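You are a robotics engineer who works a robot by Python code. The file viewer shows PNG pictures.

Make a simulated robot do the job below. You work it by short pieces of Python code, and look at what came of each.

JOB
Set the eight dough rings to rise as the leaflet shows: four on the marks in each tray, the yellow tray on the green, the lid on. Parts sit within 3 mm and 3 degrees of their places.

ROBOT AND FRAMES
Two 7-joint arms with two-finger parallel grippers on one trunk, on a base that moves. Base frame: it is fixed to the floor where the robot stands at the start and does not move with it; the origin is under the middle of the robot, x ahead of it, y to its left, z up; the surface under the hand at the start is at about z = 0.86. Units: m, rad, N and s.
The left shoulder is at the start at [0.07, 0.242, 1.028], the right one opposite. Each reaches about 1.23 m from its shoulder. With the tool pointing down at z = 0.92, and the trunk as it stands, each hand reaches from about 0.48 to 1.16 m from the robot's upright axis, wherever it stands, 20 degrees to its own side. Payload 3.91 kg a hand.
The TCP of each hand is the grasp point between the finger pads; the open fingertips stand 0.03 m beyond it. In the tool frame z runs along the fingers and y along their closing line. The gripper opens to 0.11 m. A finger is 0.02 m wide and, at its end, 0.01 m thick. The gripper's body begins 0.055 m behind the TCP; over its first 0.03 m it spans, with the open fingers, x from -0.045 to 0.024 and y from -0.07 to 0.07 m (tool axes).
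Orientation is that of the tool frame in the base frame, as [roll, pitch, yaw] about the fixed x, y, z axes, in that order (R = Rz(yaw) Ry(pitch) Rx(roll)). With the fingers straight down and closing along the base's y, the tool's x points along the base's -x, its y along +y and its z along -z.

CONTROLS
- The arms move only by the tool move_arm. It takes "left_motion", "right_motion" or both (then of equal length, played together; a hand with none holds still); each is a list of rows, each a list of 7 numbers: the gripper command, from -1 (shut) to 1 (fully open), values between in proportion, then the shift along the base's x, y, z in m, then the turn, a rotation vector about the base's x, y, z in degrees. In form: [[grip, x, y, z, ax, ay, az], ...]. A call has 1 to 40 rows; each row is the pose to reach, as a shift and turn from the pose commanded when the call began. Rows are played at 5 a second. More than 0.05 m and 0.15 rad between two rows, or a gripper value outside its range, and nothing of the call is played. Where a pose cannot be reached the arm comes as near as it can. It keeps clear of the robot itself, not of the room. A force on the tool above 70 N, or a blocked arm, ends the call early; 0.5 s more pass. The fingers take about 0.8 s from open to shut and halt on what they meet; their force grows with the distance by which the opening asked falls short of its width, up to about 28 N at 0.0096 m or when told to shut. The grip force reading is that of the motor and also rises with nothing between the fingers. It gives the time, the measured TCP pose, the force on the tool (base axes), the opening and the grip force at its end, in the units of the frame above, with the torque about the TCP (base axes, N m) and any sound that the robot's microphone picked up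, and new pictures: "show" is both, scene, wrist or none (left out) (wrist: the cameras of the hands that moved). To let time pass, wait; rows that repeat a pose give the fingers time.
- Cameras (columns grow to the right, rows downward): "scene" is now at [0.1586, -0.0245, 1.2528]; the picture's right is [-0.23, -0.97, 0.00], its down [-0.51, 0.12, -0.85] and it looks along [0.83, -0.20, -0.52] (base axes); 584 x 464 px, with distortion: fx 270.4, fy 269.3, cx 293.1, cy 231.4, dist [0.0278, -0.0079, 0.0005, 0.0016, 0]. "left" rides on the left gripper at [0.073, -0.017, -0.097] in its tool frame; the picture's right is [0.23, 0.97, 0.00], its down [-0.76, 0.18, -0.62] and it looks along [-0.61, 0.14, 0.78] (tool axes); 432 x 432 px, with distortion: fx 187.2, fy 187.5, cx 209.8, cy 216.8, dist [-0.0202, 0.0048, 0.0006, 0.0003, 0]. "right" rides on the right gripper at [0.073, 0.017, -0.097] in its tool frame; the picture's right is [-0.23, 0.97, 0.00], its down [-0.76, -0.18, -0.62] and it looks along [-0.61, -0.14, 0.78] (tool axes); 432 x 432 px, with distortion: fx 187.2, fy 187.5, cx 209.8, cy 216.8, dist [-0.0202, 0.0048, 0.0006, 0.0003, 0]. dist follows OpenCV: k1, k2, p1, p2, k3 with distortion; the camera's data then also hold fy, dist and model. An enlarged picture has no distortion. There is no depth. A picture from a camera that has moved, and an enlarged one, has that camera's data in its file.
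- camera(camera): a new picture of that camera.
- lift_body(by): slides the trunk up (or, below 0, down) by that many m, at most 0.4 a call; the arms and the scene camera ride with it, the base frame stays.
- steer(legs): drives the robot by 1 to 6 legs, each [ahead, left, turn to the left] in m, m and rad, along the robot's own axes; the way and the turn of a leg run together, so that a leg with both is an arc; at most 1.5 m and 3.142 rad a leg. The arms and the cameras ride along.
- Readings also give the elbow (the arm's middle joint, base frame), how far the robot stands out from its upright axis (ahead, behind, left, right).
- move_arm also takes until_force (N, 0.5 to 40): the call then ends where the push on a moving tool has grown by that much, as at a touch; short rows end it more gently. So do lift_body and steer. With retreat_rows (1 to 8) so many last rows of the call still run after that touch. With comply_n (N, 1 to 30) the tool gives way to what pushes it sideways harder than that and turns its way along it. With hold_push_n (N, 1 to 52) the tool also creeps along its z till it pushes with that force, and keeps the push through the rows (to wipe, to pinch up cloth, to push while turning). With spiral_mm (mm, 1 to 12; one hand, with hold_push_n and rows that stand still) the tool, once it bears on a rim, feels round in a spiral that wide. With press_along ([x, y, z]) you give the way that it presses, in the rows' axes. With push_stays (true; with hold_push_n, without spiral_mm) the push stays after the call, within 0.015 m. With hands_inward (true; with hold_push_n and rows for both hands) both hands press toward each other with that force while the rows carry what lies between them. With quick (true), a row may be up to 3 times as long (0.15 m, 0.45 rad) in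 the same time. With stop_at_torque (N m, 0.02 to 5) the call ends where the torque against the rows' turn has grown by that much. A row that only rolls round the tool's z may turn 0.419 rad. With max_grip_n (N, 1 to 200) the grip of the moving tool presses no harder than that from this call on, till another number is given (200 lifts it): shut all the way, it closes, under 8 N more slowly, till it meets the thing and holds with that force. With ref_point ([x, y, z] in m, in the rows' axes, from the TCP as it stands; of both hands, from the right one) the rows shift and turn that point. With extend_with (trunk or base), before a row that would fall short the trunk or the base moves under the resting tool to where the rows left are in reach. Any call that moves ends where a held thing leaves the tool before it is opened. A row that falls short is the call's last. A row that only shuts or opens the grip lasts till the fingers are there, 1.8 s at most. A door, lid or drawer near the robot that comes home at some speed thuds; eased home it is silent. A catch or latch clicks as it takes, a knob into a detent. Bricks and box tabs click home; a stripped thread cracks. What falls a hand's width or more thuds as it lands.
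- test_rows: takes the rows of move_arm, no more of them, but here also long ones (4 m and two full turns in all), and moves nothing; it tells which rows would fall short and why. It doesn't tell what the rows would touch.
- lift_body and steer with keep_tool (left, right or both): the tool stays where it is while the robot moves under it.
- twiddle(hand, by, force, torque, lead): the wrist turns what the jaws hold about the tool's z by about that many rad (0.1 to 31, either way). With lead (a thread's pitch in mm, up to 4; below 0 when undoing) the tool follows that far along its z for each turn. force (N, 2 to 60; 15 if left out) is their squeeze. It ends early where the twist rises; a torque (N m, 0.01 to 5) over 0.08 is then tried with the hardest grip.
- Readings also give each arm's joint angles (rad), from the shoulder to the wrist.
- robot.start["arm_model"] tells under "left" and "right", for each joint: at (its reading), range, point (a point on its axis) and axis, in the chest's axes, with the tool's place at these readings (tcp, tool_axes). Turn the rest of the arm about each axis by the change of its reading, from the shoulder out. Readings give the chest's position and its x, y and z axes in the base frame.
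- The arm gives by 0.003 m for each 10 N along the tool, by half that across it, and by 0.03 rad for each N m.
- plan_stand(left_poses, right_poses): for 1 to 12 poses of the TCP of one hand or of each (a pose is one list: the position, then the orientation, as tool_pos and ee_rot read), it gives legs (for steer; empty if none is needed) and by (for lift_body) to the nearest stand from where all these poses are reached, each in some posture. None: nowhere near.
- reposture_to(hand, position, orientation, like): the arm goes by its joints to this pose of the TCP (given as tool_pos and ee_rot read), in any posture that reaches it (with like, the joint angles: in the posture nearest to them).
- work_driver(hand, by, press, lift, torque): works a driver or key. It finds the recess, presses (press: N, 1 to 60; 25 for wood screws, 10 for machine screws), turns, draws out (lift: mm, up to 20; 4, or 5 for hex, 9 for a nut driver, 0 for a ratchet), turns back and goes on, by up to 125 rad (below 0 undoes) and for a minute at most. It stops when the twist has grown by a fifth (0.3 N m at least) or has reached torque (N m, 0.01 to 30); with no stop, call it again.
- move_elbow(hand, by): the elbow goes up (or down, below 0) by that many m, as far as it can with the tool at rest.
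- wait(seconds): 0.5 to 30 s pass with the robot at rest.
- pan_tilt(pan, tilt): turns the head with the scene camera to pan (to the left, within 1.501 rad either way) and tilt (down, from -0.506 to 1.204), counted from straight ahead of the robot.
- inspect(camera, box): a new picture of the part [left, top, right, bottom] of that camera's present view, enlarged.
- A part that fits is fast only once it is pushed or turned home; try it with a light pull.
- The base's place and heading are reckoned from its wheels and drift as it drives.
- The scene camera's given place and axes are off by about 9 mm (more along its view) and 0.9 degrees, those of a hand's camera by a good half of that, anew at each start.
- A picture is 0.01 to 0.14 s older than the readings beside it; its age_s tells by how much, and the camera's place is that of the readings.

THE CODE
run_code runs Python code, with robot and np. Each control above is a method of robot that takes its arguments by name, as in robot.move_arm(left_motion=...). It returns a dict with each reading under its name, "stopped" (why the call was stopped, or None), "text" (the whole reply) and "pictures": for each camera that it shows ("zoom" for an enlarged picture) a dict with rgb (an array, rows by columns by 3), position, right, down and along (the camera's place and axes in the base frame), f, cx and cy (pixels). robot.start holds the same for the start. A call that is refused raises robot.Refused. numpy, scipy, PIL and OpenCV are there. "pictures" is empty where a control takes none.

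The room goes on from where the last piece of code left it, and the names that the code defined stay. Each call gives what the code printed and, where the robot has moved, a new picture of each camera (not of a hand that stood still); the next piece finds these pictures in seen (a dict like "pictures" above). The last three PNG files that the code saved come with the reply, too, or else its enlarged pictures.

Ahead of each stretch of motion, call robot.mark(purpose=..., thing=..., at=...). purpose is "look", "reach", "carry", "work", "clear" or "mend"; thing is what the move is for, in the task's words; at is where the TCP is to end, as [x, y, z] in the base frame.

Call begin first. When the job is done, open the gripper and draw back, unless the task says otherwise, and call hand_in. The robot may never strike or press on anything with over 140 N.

Request:
begin()

```text
The code runs in /workdir/runs/start0.
t: 0.0
left_tool_pos: [0.5139, 0.174, 1.1993]
left_ee_rot: [3.138, -0.001, -3.141]
left_ft_force: [-0.5, -0.7, 0.4]
left_ft_torque: [0.03, 0.0, -0.01]
left_gripper_width: 0.1101
left_finger_force: 0.0
left_joint angles: [1.88, 0.82, -1.101, 2.128, 2.161, -2.009, 1.494]
left_elbow: [0.4389, 0.6171, 1.1623]
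right_tool_pos: [0.6393, -0.3346, 1.2024]
right_ee_rot: [-3.14, -0.002, -3.141]
right_ft_force: [0.2, -0.5, 1.1]
right_ft_torque: [0.0, 0.0, -0.04]
right_gripper_width: 0.1098
right_finger_force: 0.1
right_joint angles: [2.018, 1.014, -1.391, 1.871, -1.152, 2.012, -2.168]
right_elbow: [0.3523, -0.6814, 1.1686]
trunk travel left (down, up): [-0.473, 0.467]
robot x, y, heading: [0.0005, 0.0006, -0.001]
stands out: [0.706, 0.27, 0.707, 0.772]
chest position: [0.0093, -0.0005, 1.0262]
chest axes: [[1.0, 0.0, -0.0082], [0.0, 1.0, 0.0009], [0.0082, -0.0009, 1.0]]
head pan, tilt: [-0.234, 0.543]
at 0 s; pictures: scene, right, left
```

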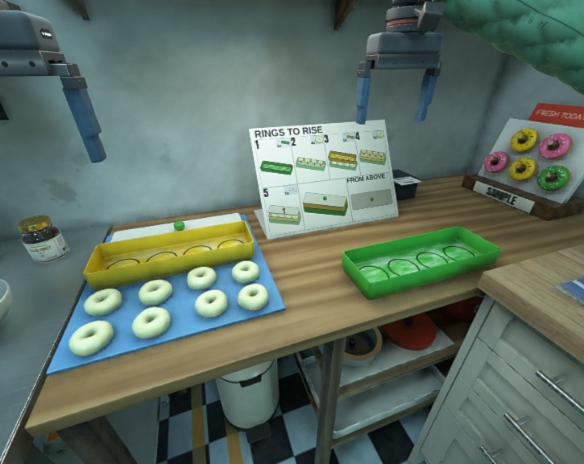

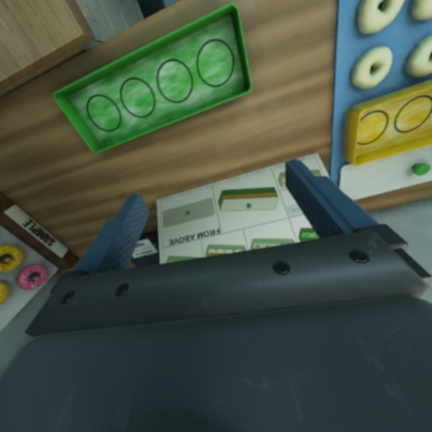

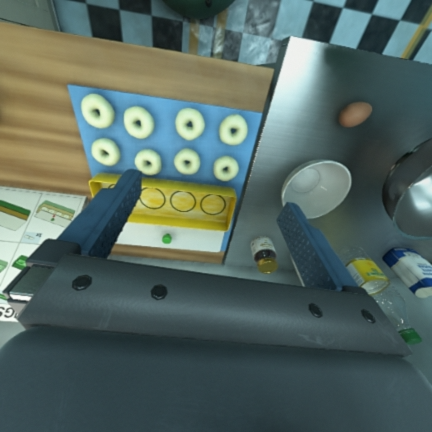

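```python
print(robot.start.keys())
for k,v in robot.start['pictures'].items():
    print(k,{a:(b if a!='rgb' else b.shape) for a,b in v.items()})
print(robot.start['arm_model'])
r=robot.inspect(camera='scene',box=[245,110,405,245])
print({a:(b if a!='rgb' else b.shape) for a,b in r['pictures']['zoom'].items()})
r=robot.inspect(camera='scene',box=[40,195,300,385])
r=robot.inspect(camera='scene',box=[330,200,510,320])
```

```text
dict_keys(['stopped', 'text', 't', 'left_tool_pos', 'left_ee_rot', 'left_ft_force', 'left_ft_torque', 'left_gripper_width', 'left_finger_force', 'left_joint angles', 'left_elbow', 'right_tool_pos', 'right_ee_rot', 'right_ft_force', 'right_ft_torque', 'right_gripper_width', 'right_finger_force', 'right_joint angles', 'right_elbow', 'trunk travel left (down, up)', 'robot x, y, heading', 'stands out', 'chest position', 'chest axes', 'head pan, tilt', 'pictures', 'arm_model'])
scene {'position': array([ 0.1586, -0.0245,  1.2528]), 'right': array([-0.2312, -0.9729,  0.001 ]), 'down': array([-0.5092,  0.1201, -0.8522]), 'along': array([ 0.829 , -0.1975, -0.5231]), 'f': 270.4, 'cx': 293.1, 'cy': 231.4, 'fy': 269.3, 'dist': array([ 0.0278, -0.0079,  0.0005,  0.0016,  0.    ]), 'model': 'radial', 'age_s': 0.13, 'rgb': (464, 584, 3)}
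right {'position': array([ 0.5654, -0.3177,  1.2997]), 'right': array([ 2.266e-01,  9.739e-01, -3.000e-04]), 'down': array([ 0.7622, -0.1772,  0.6225]), 'along': array([ 0.6063, -0.1413, -0.7826]), 'f': 187.2, 'cx': 209.8, 'cy': 216.8, 'fy': 187.5, 'dist': array([-0.0202,  0.0048,  0.0006,  0.0003,  0.    ]), 'model': 'radial', 'age_s': 0.141, 'rgb': (432, 432, 3)}
left {'position': array([0.441 , 0.1566, 1.2971]), 'right': array([-2.269e-01,  9.739e-01,  9.000e-04]), 'down': array([0.7624, 0.1769, 0.6225]), 'along': array([ 0.6062,  0.142 , -0.7826]), 'f': 187.2, 'cx': 209.8, 'cy': 216.8, 'fy': 187.5, 'dist': array([-0.0202,  0.0048,  0.0006,  0.0003,  0.    ]), 'model': 'radial', 'age_s': 0.127, 'rgb': (432, 432, 3)}
{'left': {'at': [1.88024, 0.821, -1.10148, 2.12843, 2.15984, -2.0087, 1.49418], 'range': [[-1.15192, 2.96706], [-0.40143, 2.56563], [-2.56563, 2.56563], [0.03491, 2.51327], [-2.86234, 2.86234], [-2.00713, 2.00713], [-3.00197, 3.00197]], 'point': [[0.0615, 0.1568, 0.0011], [0.0615, 0.2434, 0.001], [0.1666, 0.3622, 0.0355], [0.4295, 0.6167, 0.1393], [0.4694, 0.4836, 0.2265], [0.491, 0.1772, 0.3709], [0.4919, 0.1772, 0.316]], 'axis': [[0.0, -1.0, 0.0009], [-0.3123, 0.0008, 0.95], [-0.6474, -0.732, -0.2122], [0.5929, -0.3089, -0.7437], [-0.0637, 0.9026, -0.4257], [-0.9969, -0.0776, -0.0155], [-0.0156, 0.0006, 0.9999]], 'slides': [False, False, False, False, False, False, False], 'tcp': [0.494, 0.1771, 0.181], 'tool_axes': [[-0.9999, -0.0011, -0.0156], [-0.0011, 1.0, -0.0006], [0.0156, -0.0006, -0.9999]]}, 'right': {'at': [2.01778, 1.01404, -1.3919, 1.87047, -1.15262, 2.01254, -2.16857], 'range': [[-1.15192, 2.96706], [-0.40143, 2.56563], [-2.56563, 2.56563], [0.03491, 2.51327], [-2.86234, 2.86234], [-2.00713, 2.00713], [-3.00197, 3.00197]], 'point': [[0.0615,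 -0.155, 0.0014], [0.0615, -0.2416, 0.0015], [0.1385, -0.3793, 0.0393], [0.3432, -0.6813, 0.1471], [0.4475, -0.5862, 0.2305], [0.618, -0.3324, 0.378], [0.6188, -0.3325, 0.323]], 'axis': [[0.0, -1.0, 0.0009], [0.4397, -0.0008, -0.8982], [0.4746, -0.8488, 0.2331], [-0.5684, -0.0933, 0.8175], [0.502, 0.7478, 0.4344], [-0.8265, 0.5628, -0.0136], [0.0156, -0.0012, -0.9999]], 'slides': [False, False, False, False, False, False, False], 'tcp': [0.6209, -0.3326, 0.188], 'tool_axes': [[-0.9999, 0.0, -0.0156], [0.0, 1.0, -0.0012], [0.0156, -0.0012, -0.9999]]}}
{'position': array([ 0.1586, -0.0245,  1.2528]), 'right': array([-0.2312, -0.9729,  0.001 ]), 'down': array([-0.5092,  0.1201, -0.8522]), 'along': array([ 0.829 , -0.1975, -0.5231]), 'f': 925.5, 'cx': 184.1, 'cy': 415.2, 'age_s': 0.13, 'rgb': (462, 584, 3)}
at 0 s; pictures: 002_zoom.png, 003_zoom.png, 004_zoom.png
```

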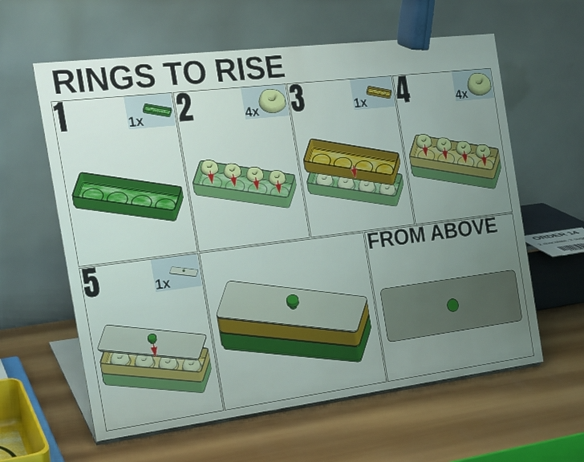

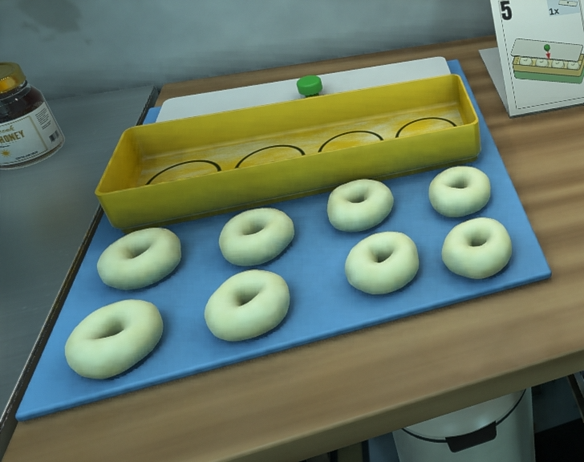

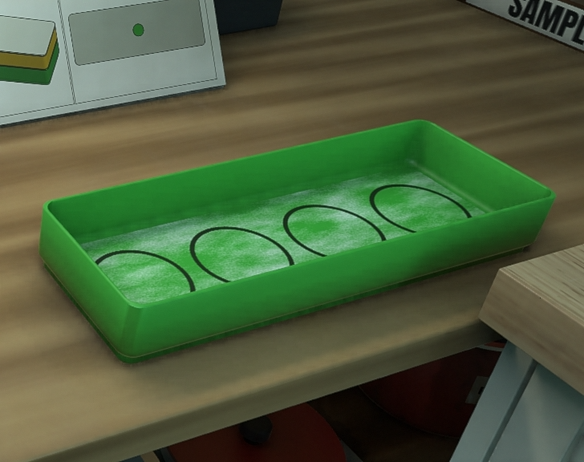

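```python
r=robot.inspect(camera='scene',box=[250,125,330,185])
r=robot.inspect(camera='scene',box=[320,120,400,180])
r=robot.inspect(camera='scene',box=[258,175,358,240])
```

```text
at 0 s; pictures: 005_zoom.png, 006_zoom.png, 007_zoom.png
```

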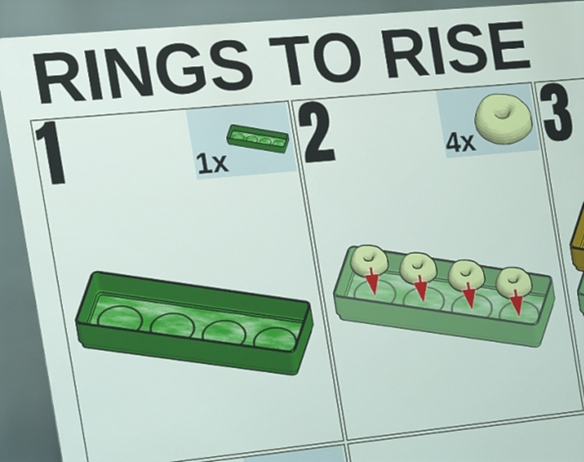

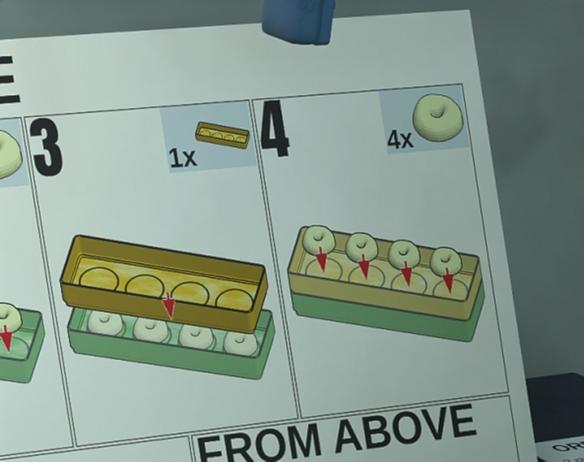

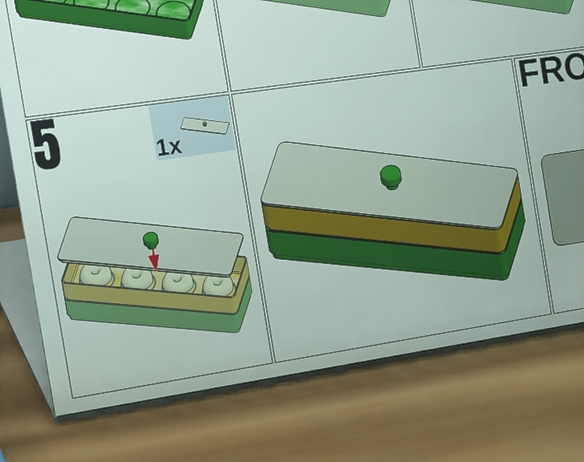

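```python
Z={}
Z['L0']=robot.inspect(camera='left',box=[60,70,270,280])['pictures']['zoom']
Z['R0']=robot.inspect(camera='right',box=[45,0,265,170])['pictures']['zoom']
Z['R0b']=robot.inspect(camera='right',box=[300,0,432,210])['pictures']['zoom']
for k,v in Z.items():
    print(k,{a:(b if a!='rgb' else b.shape) for a,b in v.items()})
```

```text
L0 {'position': array([0.441 , 0.1566, 1.2971]), 'right': array([-2.269e-01,  9.739e-01,  9.000e-04]), 'down': array([0.7624, 0.1769, 0.6225]), 'along': array([ 0.6062,  0.142 , -0.7826]), 'f': 378.2, 'cx': 308.7, 'cy': 302.6, 'age_s': 0.127, 'rgb': (432, 432, 3)}
R0 {'position': array([ 0.5654, -0.3177,  1.2997]), 'right': array([ 2.266e-01,  9.739e-01, -3.000e-04]), 'down': array([ 0.7622, -0.1772,  0.6225]), 'along': array([ 0.6063, -0.1413, -0.7826]), 'f': 359.3, 'cx': 323.9, 'cy': 436.4, 'age_s': 0.141, 'rgb': (432, 432, 3)}
R0b {'position': array([ 0.5654, -0.3177,  1.2997]), 'right': array([ 2.266e-01,  9.739e-01, -3.000e-04]), 'down': array([ 0.7622, -0.1772,  0.6225]), 'along': array([ 0.6063, -0.1413, -0.7826]), 'f': 376.6, 'cx': -25.7, 'cy': 445.7, 'age_s': 0.141, 'rgb': (432, 432, 3)}
at 0 s; pictures: 008_zoom.png, 009_zoom.png, 010_zoom.png
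```

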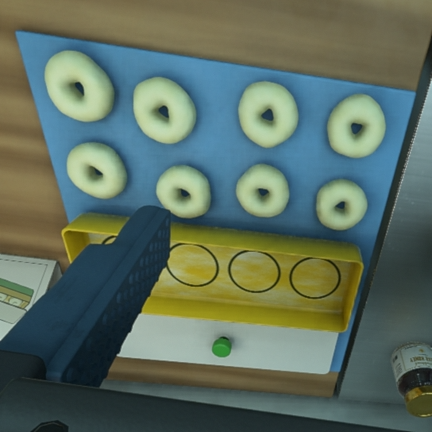

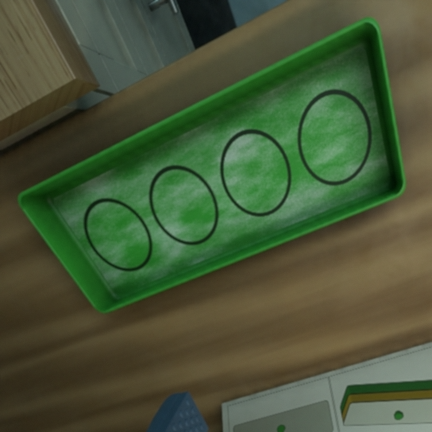

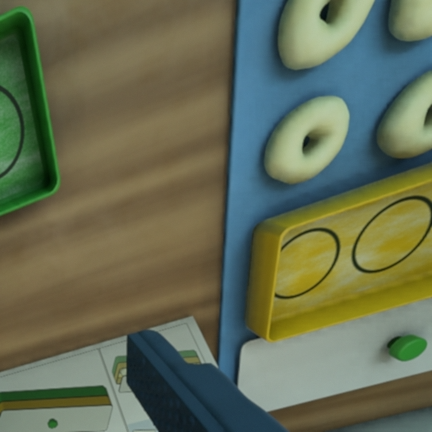

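```python
import cv2, pickle, os, time
from PIL import Image, ImageDraw
from scipy.spatial.transform import Rotation as Rot
from scipy.optimize import least_squares
np.set_printoptions(precision=4,suppress=True,linewidth=160)
def camR(p):
    R=np.array([p['right'],p['down'],p['along']],float).T
    U,S,Vt=np.linalg.svd(R); return U@Vt
def Kof(p):
    return np.array([[p['f'],0,p['cx']],[0,p.get('fy',p['f']),p['cy']],[0,0,1.]])
def distof(p):
    return np.array(p.get('dist',np.zeros(5)),float)
def proj(p,X,pose=None):
    X=np.atleast_2d(np.array(X,float))
    R,t=(camR(p),np.array(p['position'])) if pose is None else pose
    Y=(X-t)@R
    x=Y[:,0]/Y[:,2]; y=Y[:,1]/Y[:,2]
    k1,k2,p1,p2,k3=distof(p)
    r2=x*x+y*y; d=1+k1*r2+k2*r2**2+k3*r2**3
    xd=x*d+2*p1*x*y+p2*(r2+2*x*x); yd=y*d+p1*(r2+2*y*y)+2*p2*x*y
    K=Kof(p)
    return np.stack([K[0,0]*xd+K[0,2],K[1,1]*yd+K[1,2]],1)
def normpts(p,uv):
    uv=np.atleast_2d(np.array(uv,float))
    n=cv2.undistortPointsIter(uv.reshape(-1,1,2),Kof(p),distof(p),None,None,(cv2.TERM_CRITERIA_COUNT,30,0)).reshape(-1,2)
    return np.c_[n,np.ones(len(n))]
def rays(p,uv,pose=None):
    R,t=(camR(p),np.array(p['position'])) if pose is None else pose
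    d=normpts(p,uv)@R.T
    return t,d/np.linalg.norm(d,axis=1,keepdims=True)
def onz(p,uv,z,pose=None):
    t,d=rays(p,uv,pose)
    return t+d*((z-t[2])/d[:,2])[:,None]
def tri(obs):
    A=np.zeros((3,3));b=np.zeros(3);L=[]
    for o in obs:
        t,d=rays(*o); d=d[0]
        M=np.eye(3)-np.outer(d,d); A+=M;b+=M@t;L.append((t,M))
    X=np.linalg.solve(A,b)
    return X,[round(float(np.linalg.norm(M@(X-t))),4) for t,M in L]
def topview(p,x0,x1,y0,y1,z,res=0.001,pose=None):
    xs=np.arange(x1,x0,-res); ys=np.arange(y1,y0,-res)
    YY,XX=np.meshgrid(ys,xs)
    uv=proj(p,np.c_[XX.ravel(),YY.ravel(),np.full(XX.size,z)],pose).astype(np.float32)
    return cv2.remap(p['rgb'],uv[:,0].reshape(XX.shape),uv[:,1].reshape(XX.shape),cv2.INTER_CUBIC)
S=robot.start['pictures']
try:
    print('green corners')
    for a,b in [((343,252),(251,93)),((369,284),(236,4)),((502,250),(54,93)),((461,226),(96,153))]:
        print(tri([(S['scene'],a),(S['right'],b)]))
    print('yellow')
    for a,b in [((83,274),(236,191)),((97,245),(228,231)),((255,241),(89,181))]:
        print(tri([(S['scene'],a),(S['left'],b)]))
    print('knob',tri([(S['scene'],(179,224)),(S['left'],(167,239)),(S['right'],(422,169))]))
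    print('mat',tri([(S['scene'],(285,307)),(S['left'],(68,85))]),tri([(S['scene'],(47,373)),(S['left'],(262,113))]))
except Exception as e:
    print(e)
print(cv2.__version__)
ims=[topview(S[k],0.4,1.0,-0.6,0.4,0.862) for k in ['scene','left','right']]
for i,im in enumerate(ims): Image.fromarray(im).save(f'top{i}.png')
```

```text
green corners
(array([ 0.6166, -0.2509,  0.8918]), [0.0012, 0.0012])
(array([ 0.5019, -0.2597,  0.895 ]), [0.0042, 0.0042])
(array([ 0.5349, -0.5951,  0.9003]), [0.0043, 0.0043])
(array([ 0.6496, -0.5892,  0.8969]), [0.0027, 0.0027])
yellow
(array([0.6507, 0.2738, 0.9056]), [0.0033, 0.0033])
(array([0.7972, 0.3024, 0.8834]), [0.0068, 0.0068])
(array([ 0.6992, -0.065 ,  0.9042]), [0.0071, 0.0071])
knob (array([0.8571, 0.1268, 0.8904]), [0.0085, 0.01, 0.0022])
mat (array([ 0.5214, -0.0989,  0.8601]), [0.006, 0.006]) (array([0.4868, 0.285 , 0.8449]), [0.0019, 0.0019])
4.12.0
at 0 s; pictures: top0.png, top1.png, top2.png
```

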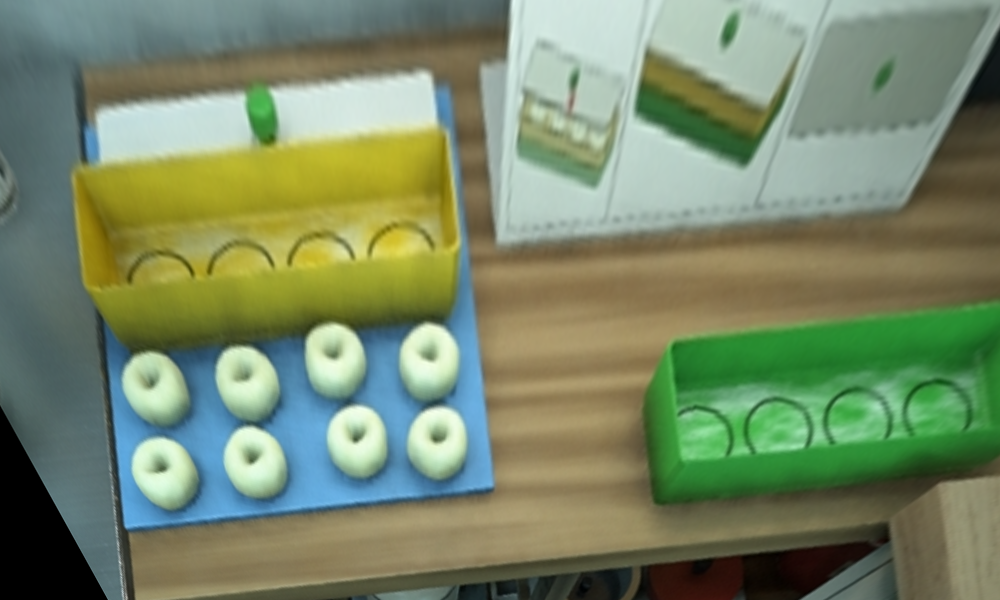

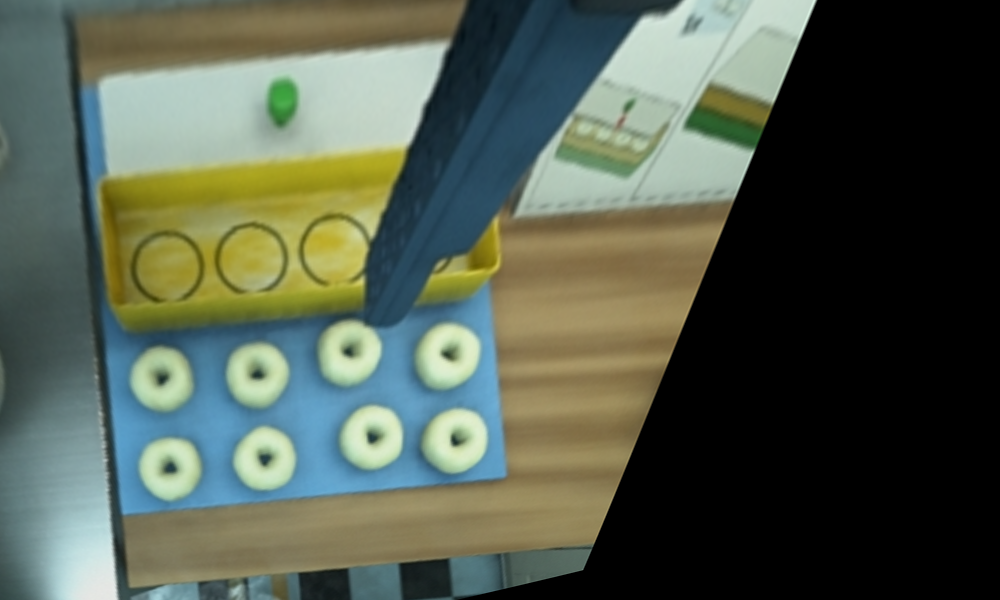

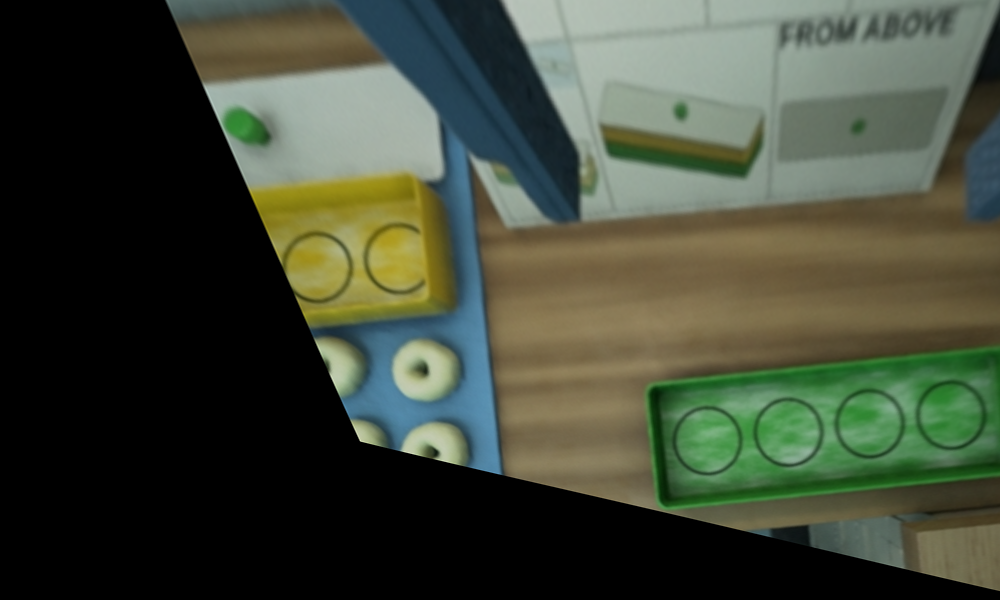

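```python
def mosaic(cam,box,scale=4,ov=6):
    W,H=(584,464) if cam=='scene' else (432,432)
    tw,th=W/scale,H/scale
    l,t,r_,b=box
    nx=max(1,int(np.ceil((r_-l-ov)/(tw-ov)))); ny=max(1,int(np.ceil((b-t-ov)/(th-ov))))
    xs=np.linspace(l,max(l,r_-tw),nx); ys=np.linspace(t,max(t,b-th),ny)
    tiles=[]
    for y in ys:
        for x in xs:
            x=min(x,W-tw); y=min(y,H-th)
            rr=robot.inspect(camera=cam,box=[int(round(x)),int(round(y)),int(round(x+tw)),int(round(y+th))])
            tiles.append(rr['pictures']['zoom'])
    F=(270.4 if cam=='scene' else 187.2)*scale
    ext=np.array([[(0-z['cx'])/z['f'],(0-z['cy'])/z['f'],(z['rgb'].shape[1]-1-z['cx'])/z['f'],(z['rgb'].shape[0]-1-z['cy'])/z['f']] for z in tiles])
    cx=-np.floor(ext[:,0].min()*F); cy=-np.floor(ext[:,1].min()*F)
    w=int(ext[:,2].max()*F+cx)+1; h=int(ext[:,3].max()*F+cy)+1
    acc=np.zeros((h,w,3),np.float32); wt=np.zeros((h,w),np.float32)
    for z in tiles:
        s=F/z['f']; M=np.array([[s,0,cx-s*z['cx']],[0,s,cy-s*z['cy']]])
        hh,ww=z['rgb'].shape[:2]
        m=np.minimum.outer(np.minimum(np.arange(hh),np.arange(hh)[::-1]),np.minimum(np.arange(ww),np.arange(ww)[::-1])).astype(np.float32)
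        m=np.clip(m,0,12)
        mw=cv2.warpAffine(m,M,(w,h))
        acc+=cv2.warpAffine(z['rgb'].astype(np.float32),M,(w,h),flags=cv2.INTER_CUBIC,borderMode=cv2.BORDER_REPLICATE)*mw[...,None]; wt+=mw
    out={k:np.array(tiles[0][k]) for k in ['position','right','down','along']}
    out.update(f=F,cx=cx,cy=cy,rgb=np.clip(acc/np.maximum(wt,1e-6)[...,None],0,255).astype(np.uint8),cam=cam)
    out['last']={k:v for k,v in rr.items() if k!='pictures'}
    return out
t0=time.time()
M={}
M['S0']=mosaic('scene',[0,0,584,440],4)
print(time.time()-t0)
M['L0']=mosaic('left',[0,20,432,340],4)
M['R0']=mosaic('right',[0,0,432,330],4)
print(time.time()-t0)
print(M['S0']['last'])
for k in M:
    print(k,M[k]['rgb'].shape,M[k]['cx'],M[k]['cy']); Image.fromarray(M[k]['rgb']).save(k+'.png')
```

```text
17.7976815700531
43.34221124649048
{'stopped': None, 'text': '4.03 times; it has an f, cx and cy of its own', '4.03 times; it has an f, cx and cy of its own': ''}
S0 (1745, 2304, 3) 1161.0 918.0
L0 (1311, 1767, 3) 860.0 806.0
R0 (1352, 1768, 3) 860.0 888.0
at 0 s; pictures: L0.png, R0.png
```

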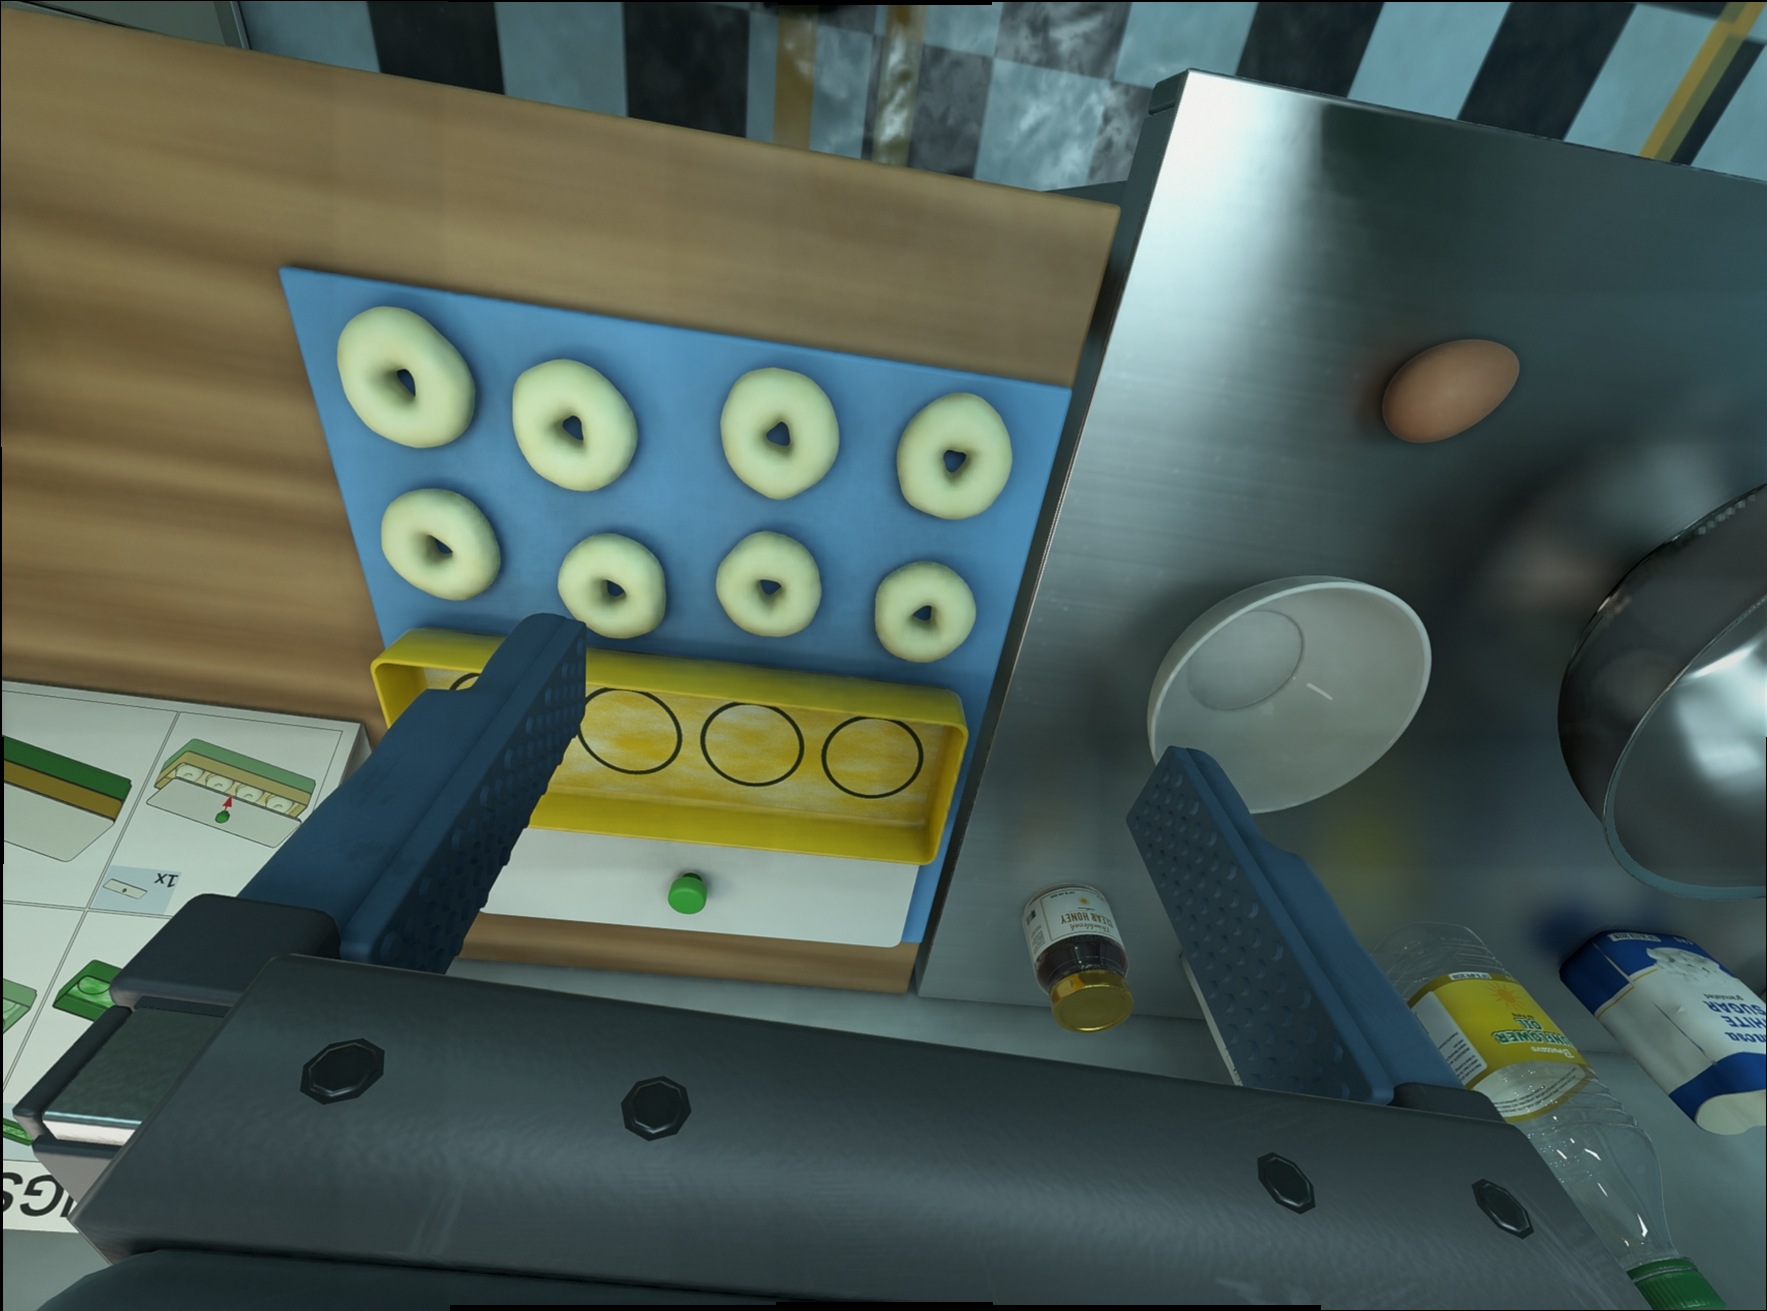

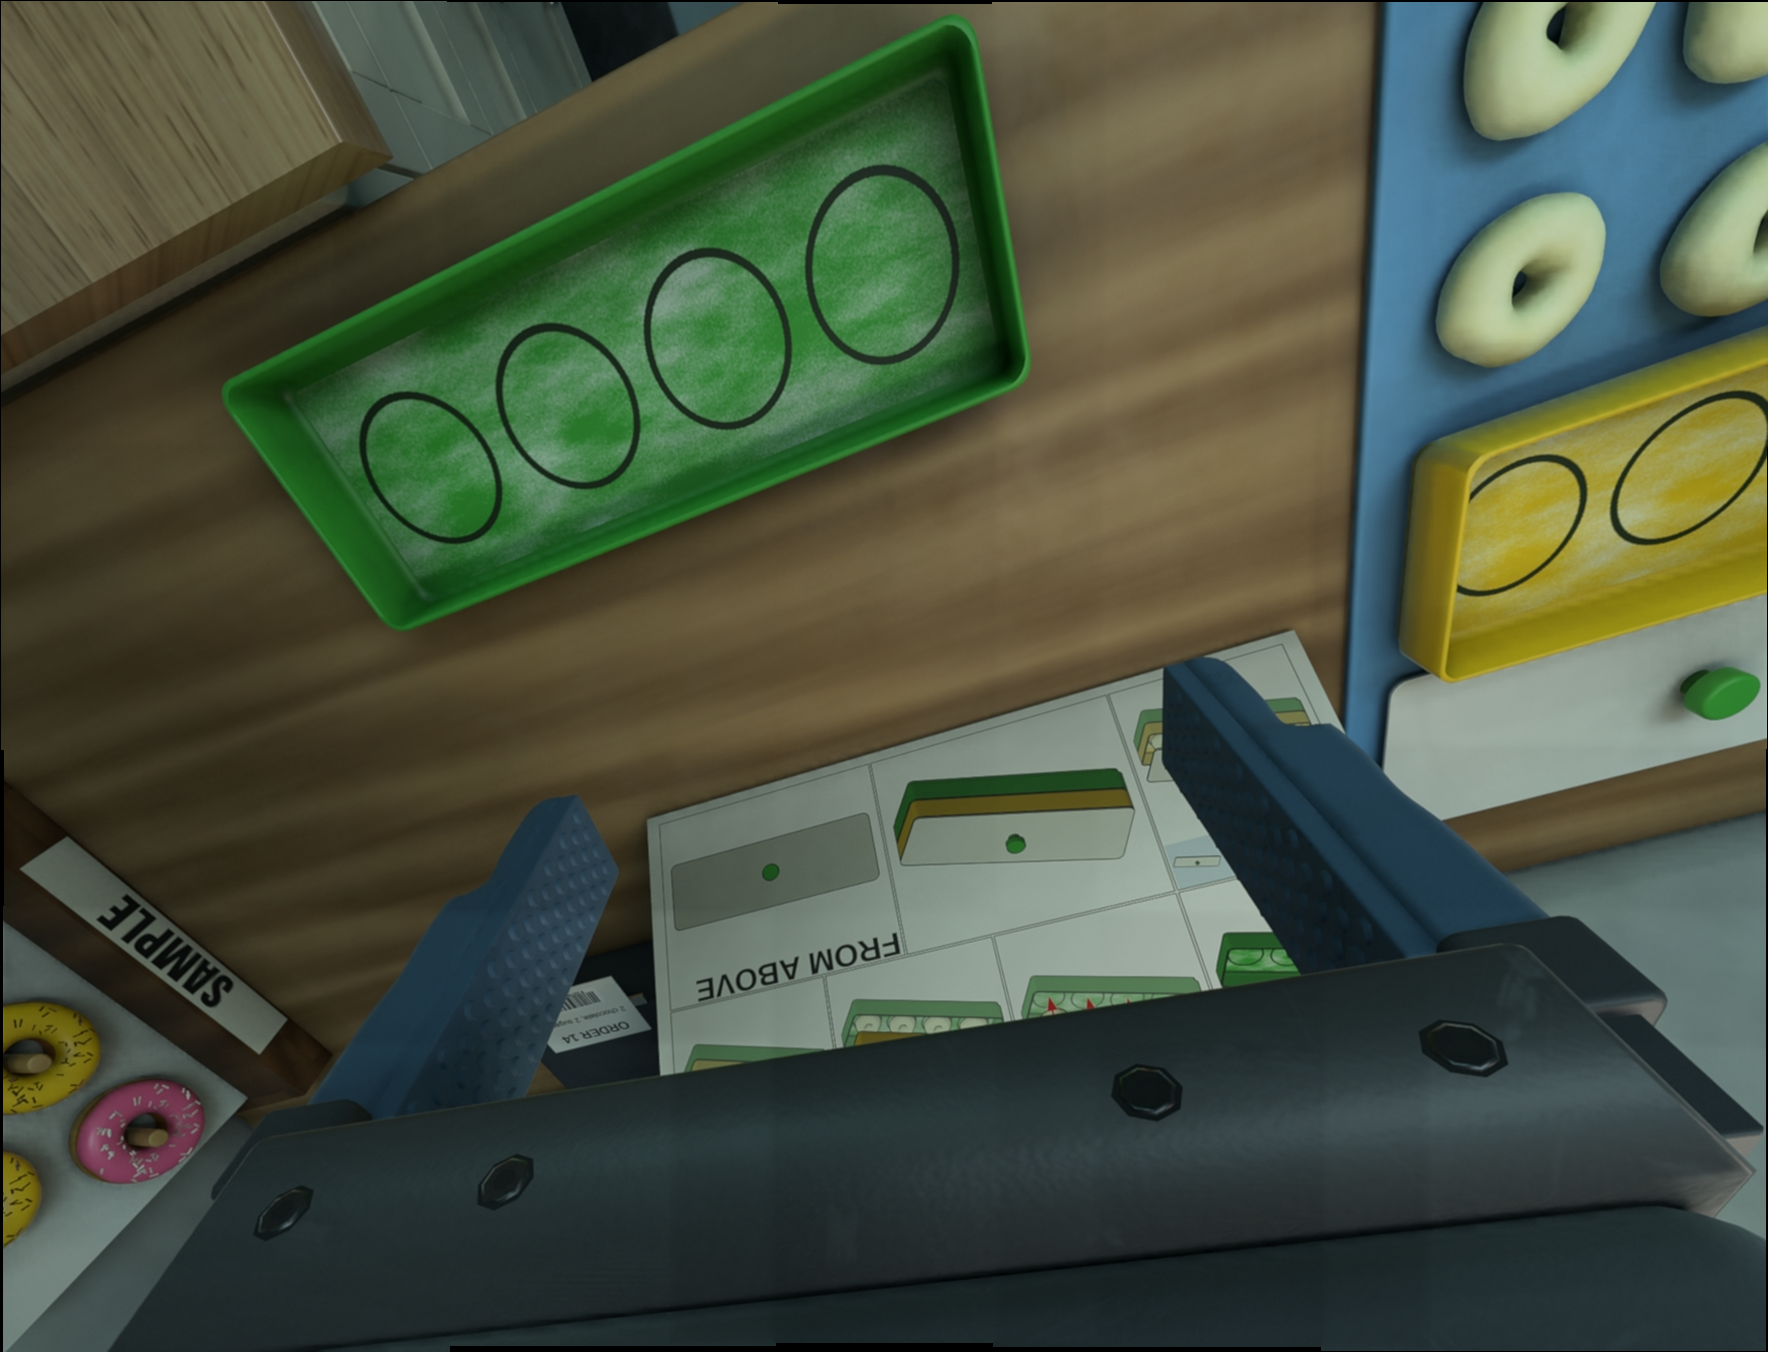

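```python
def crop(p,box,name,s=1,grid=50):
    im=Image.fromarray(p['rgb'] if isinstance(p,dict) else p).crop(box)
    im=im.resize((int(im.width*s),int(im.height*s)),Image.BICUBIC)
    d=ImageDraw.Draw(im)
    if grid:
        for x in range(int(np.ceil(box[0]/grid))*grid,box[2],grid):
            X=(x-box[0]+0.5)*s; d.line([X,0,X,6],fill='red'); d.text((X+2,6),str(x),fill='red')
        for y in range(int(np.ceil(box[1]/grid))*grid,box[3],grid):
            Y=(y-box[1]+0.5)*s; d.line([0,Y,6,Y],fill='red'); d.text((8,Y-5),str(y),fill='red')
    im.save(name)
crop(M['S0'],(50,780,1250,1700),'a.png',1,100)
crop(M['S0'],(950,250,2100,1300),'b.png',1,100)
print(os.listdir('.')[:10])
```

```text
['now.json', '.link', '.new', 'a.png', 'R0.png', '.mark', 'top2.png', '.shown', 'top1.png', 'printed.txt']
at 0 s; pictures: a.png, b.png
```

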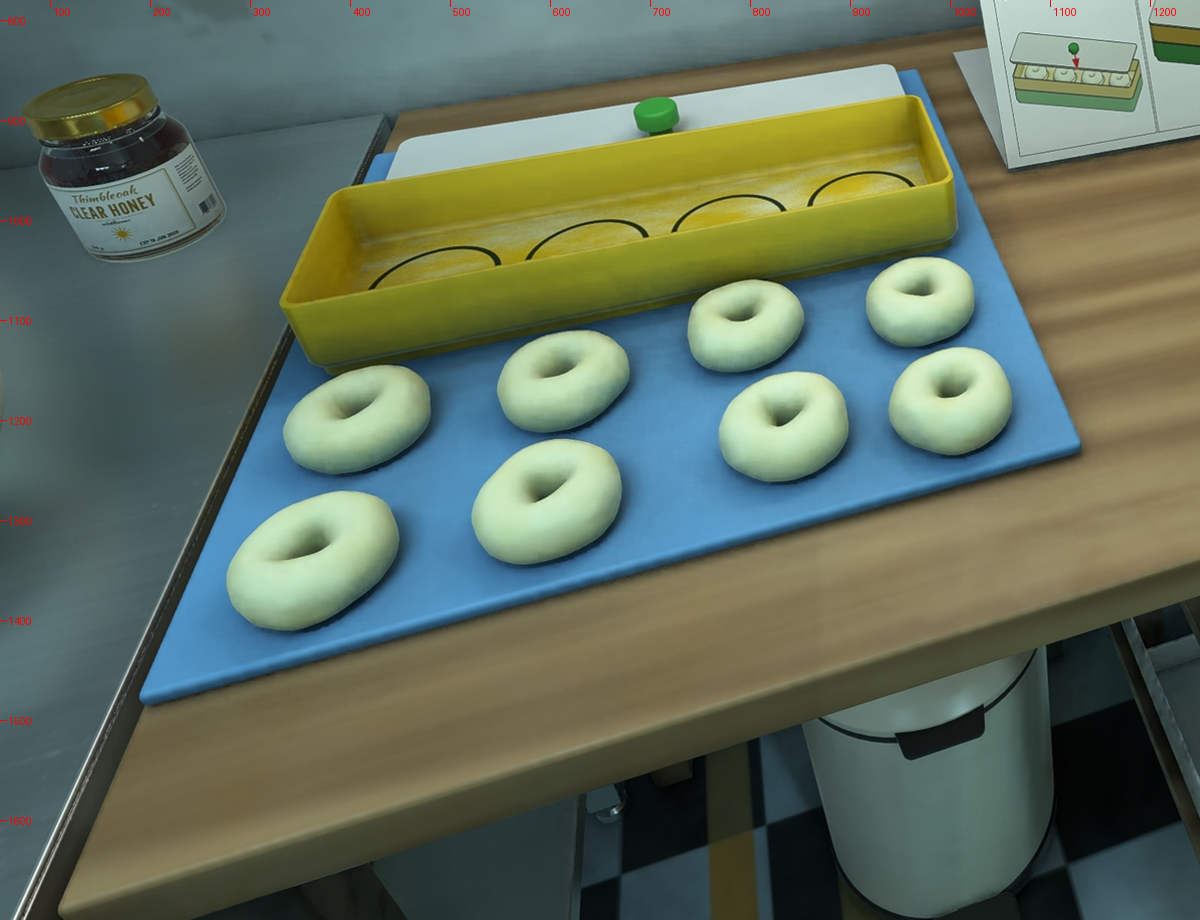

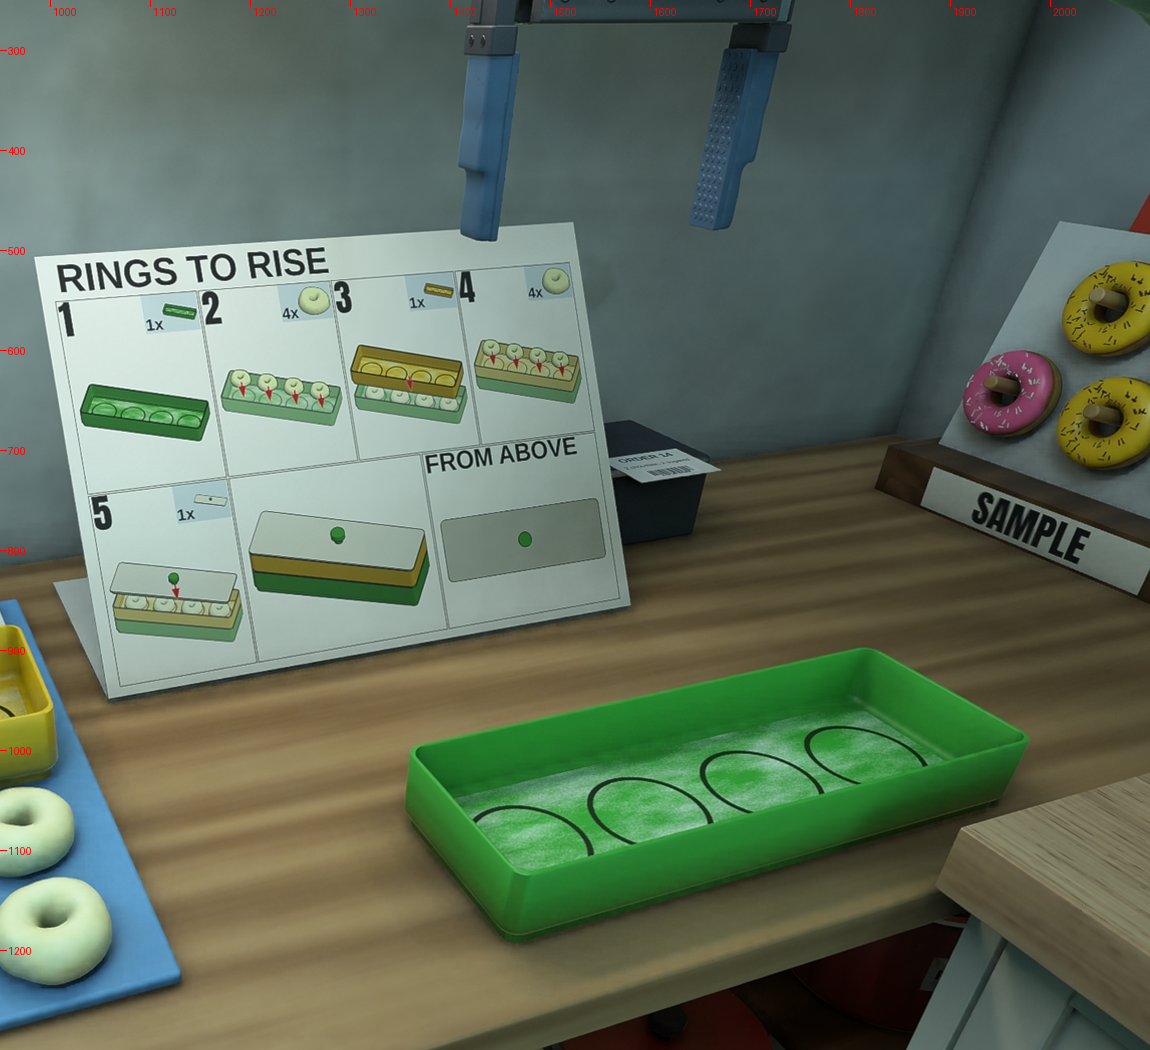

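```python
def tile(ims,name,cols=3):
    w=max(i.width for i in ims);h=max(i.height for i in ims)
    rows=(len(ims)+cols-1)//cols
    T=Image.new('RGB',(w*cols,h*rows))
    for k,i in enumerate(ims): T.paste(i,((k%cols)*w,(k//cols)*h))
    T.save(name)
def cr(p,c,half=50,s=4,grid=20,pts=None):
    box=(int(c[0]-half),int(c[1]-half),int(c[0]+half),int(c[1]+half))
    im=Image.fromarray(p['rgb']).crop(box); im=im.resize((int(im.width*s),int(im.height*s)),Image.BICUBIC)
    d=ImageDraw.Draw(im)
    for x in range(int(np.ceil(box[0]/grid))*grid,box[2],grid):
        X=(x-box[0]+0.5)*s; d.line([X,0,X,6],fill='red'); d.text((X+2,6),str(x),fill='red')
    for y in range(int(np.ceil(box[1]/grid))*grid,box[3],grid):
        Y=(y-box[1]+0.5)*s; d.line([0,Y,6,Y],fill='red'); d.text((8,Y-5),str(y),fill='red')
    if pts is not None:
        for u,v in pts:
            X=(u-box[0]+0.5)*s;Y=(v-box[1]+0.5)*s; d.ellipse([X-2,Y-2,X+2,Y+2],fill='magenta')
    return im
def toolT(r,h): return Rot.from_euler('xyz',r[h+'_ee_rot']).as_matrix(),np.array(r[h+'_tool_pos'])
st=robot.start
ims=[]
for h,k in [('right','R0'),('left','L0'),('right','S0'),('left','S0')]:
    R,t=toolT(st,h)
    for sy in (-1,1):
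        P=np.array([[-.01,sy*.055,.03],[.01,sy*.055,.03]])@R.T+t
        uv=proj(M[k],P); print(h,k,sy,uv.ravel())
        if uv.min()>0: ims.append(cr(M[k],uv.mean(0),80,2.5,20,uv))
ims.append(cr(M['S0'],(1470,1160),50,4))
ims.append(cr(M['S0'],(1950,1020),50,4))
tile(ims,'a.png',3)
```

```text
right R0 -1 [622.0736 876.2173 579.6647 798.4804]
right R0 1 [1149.4114  773.5872 1150.2777  677.4406]
left L0 -1 [573.9141 686.6762 573.2808 589.9791]
left L0 1 [1101.4272  789.8389 1144.061   711.5497]
right S0 -1 [1662.9128  450.3452 1689.3727  456.7171]
right S0 1 [1452.8953  459.0467 1473.3214  466.0042]
left S0 -1 [398.8924 586.9389 373.604  605.1793]
left S0 1 [ -48.2932  609.4923 -102.0924  630.5043]
at 0 s; pictures: a.png
```

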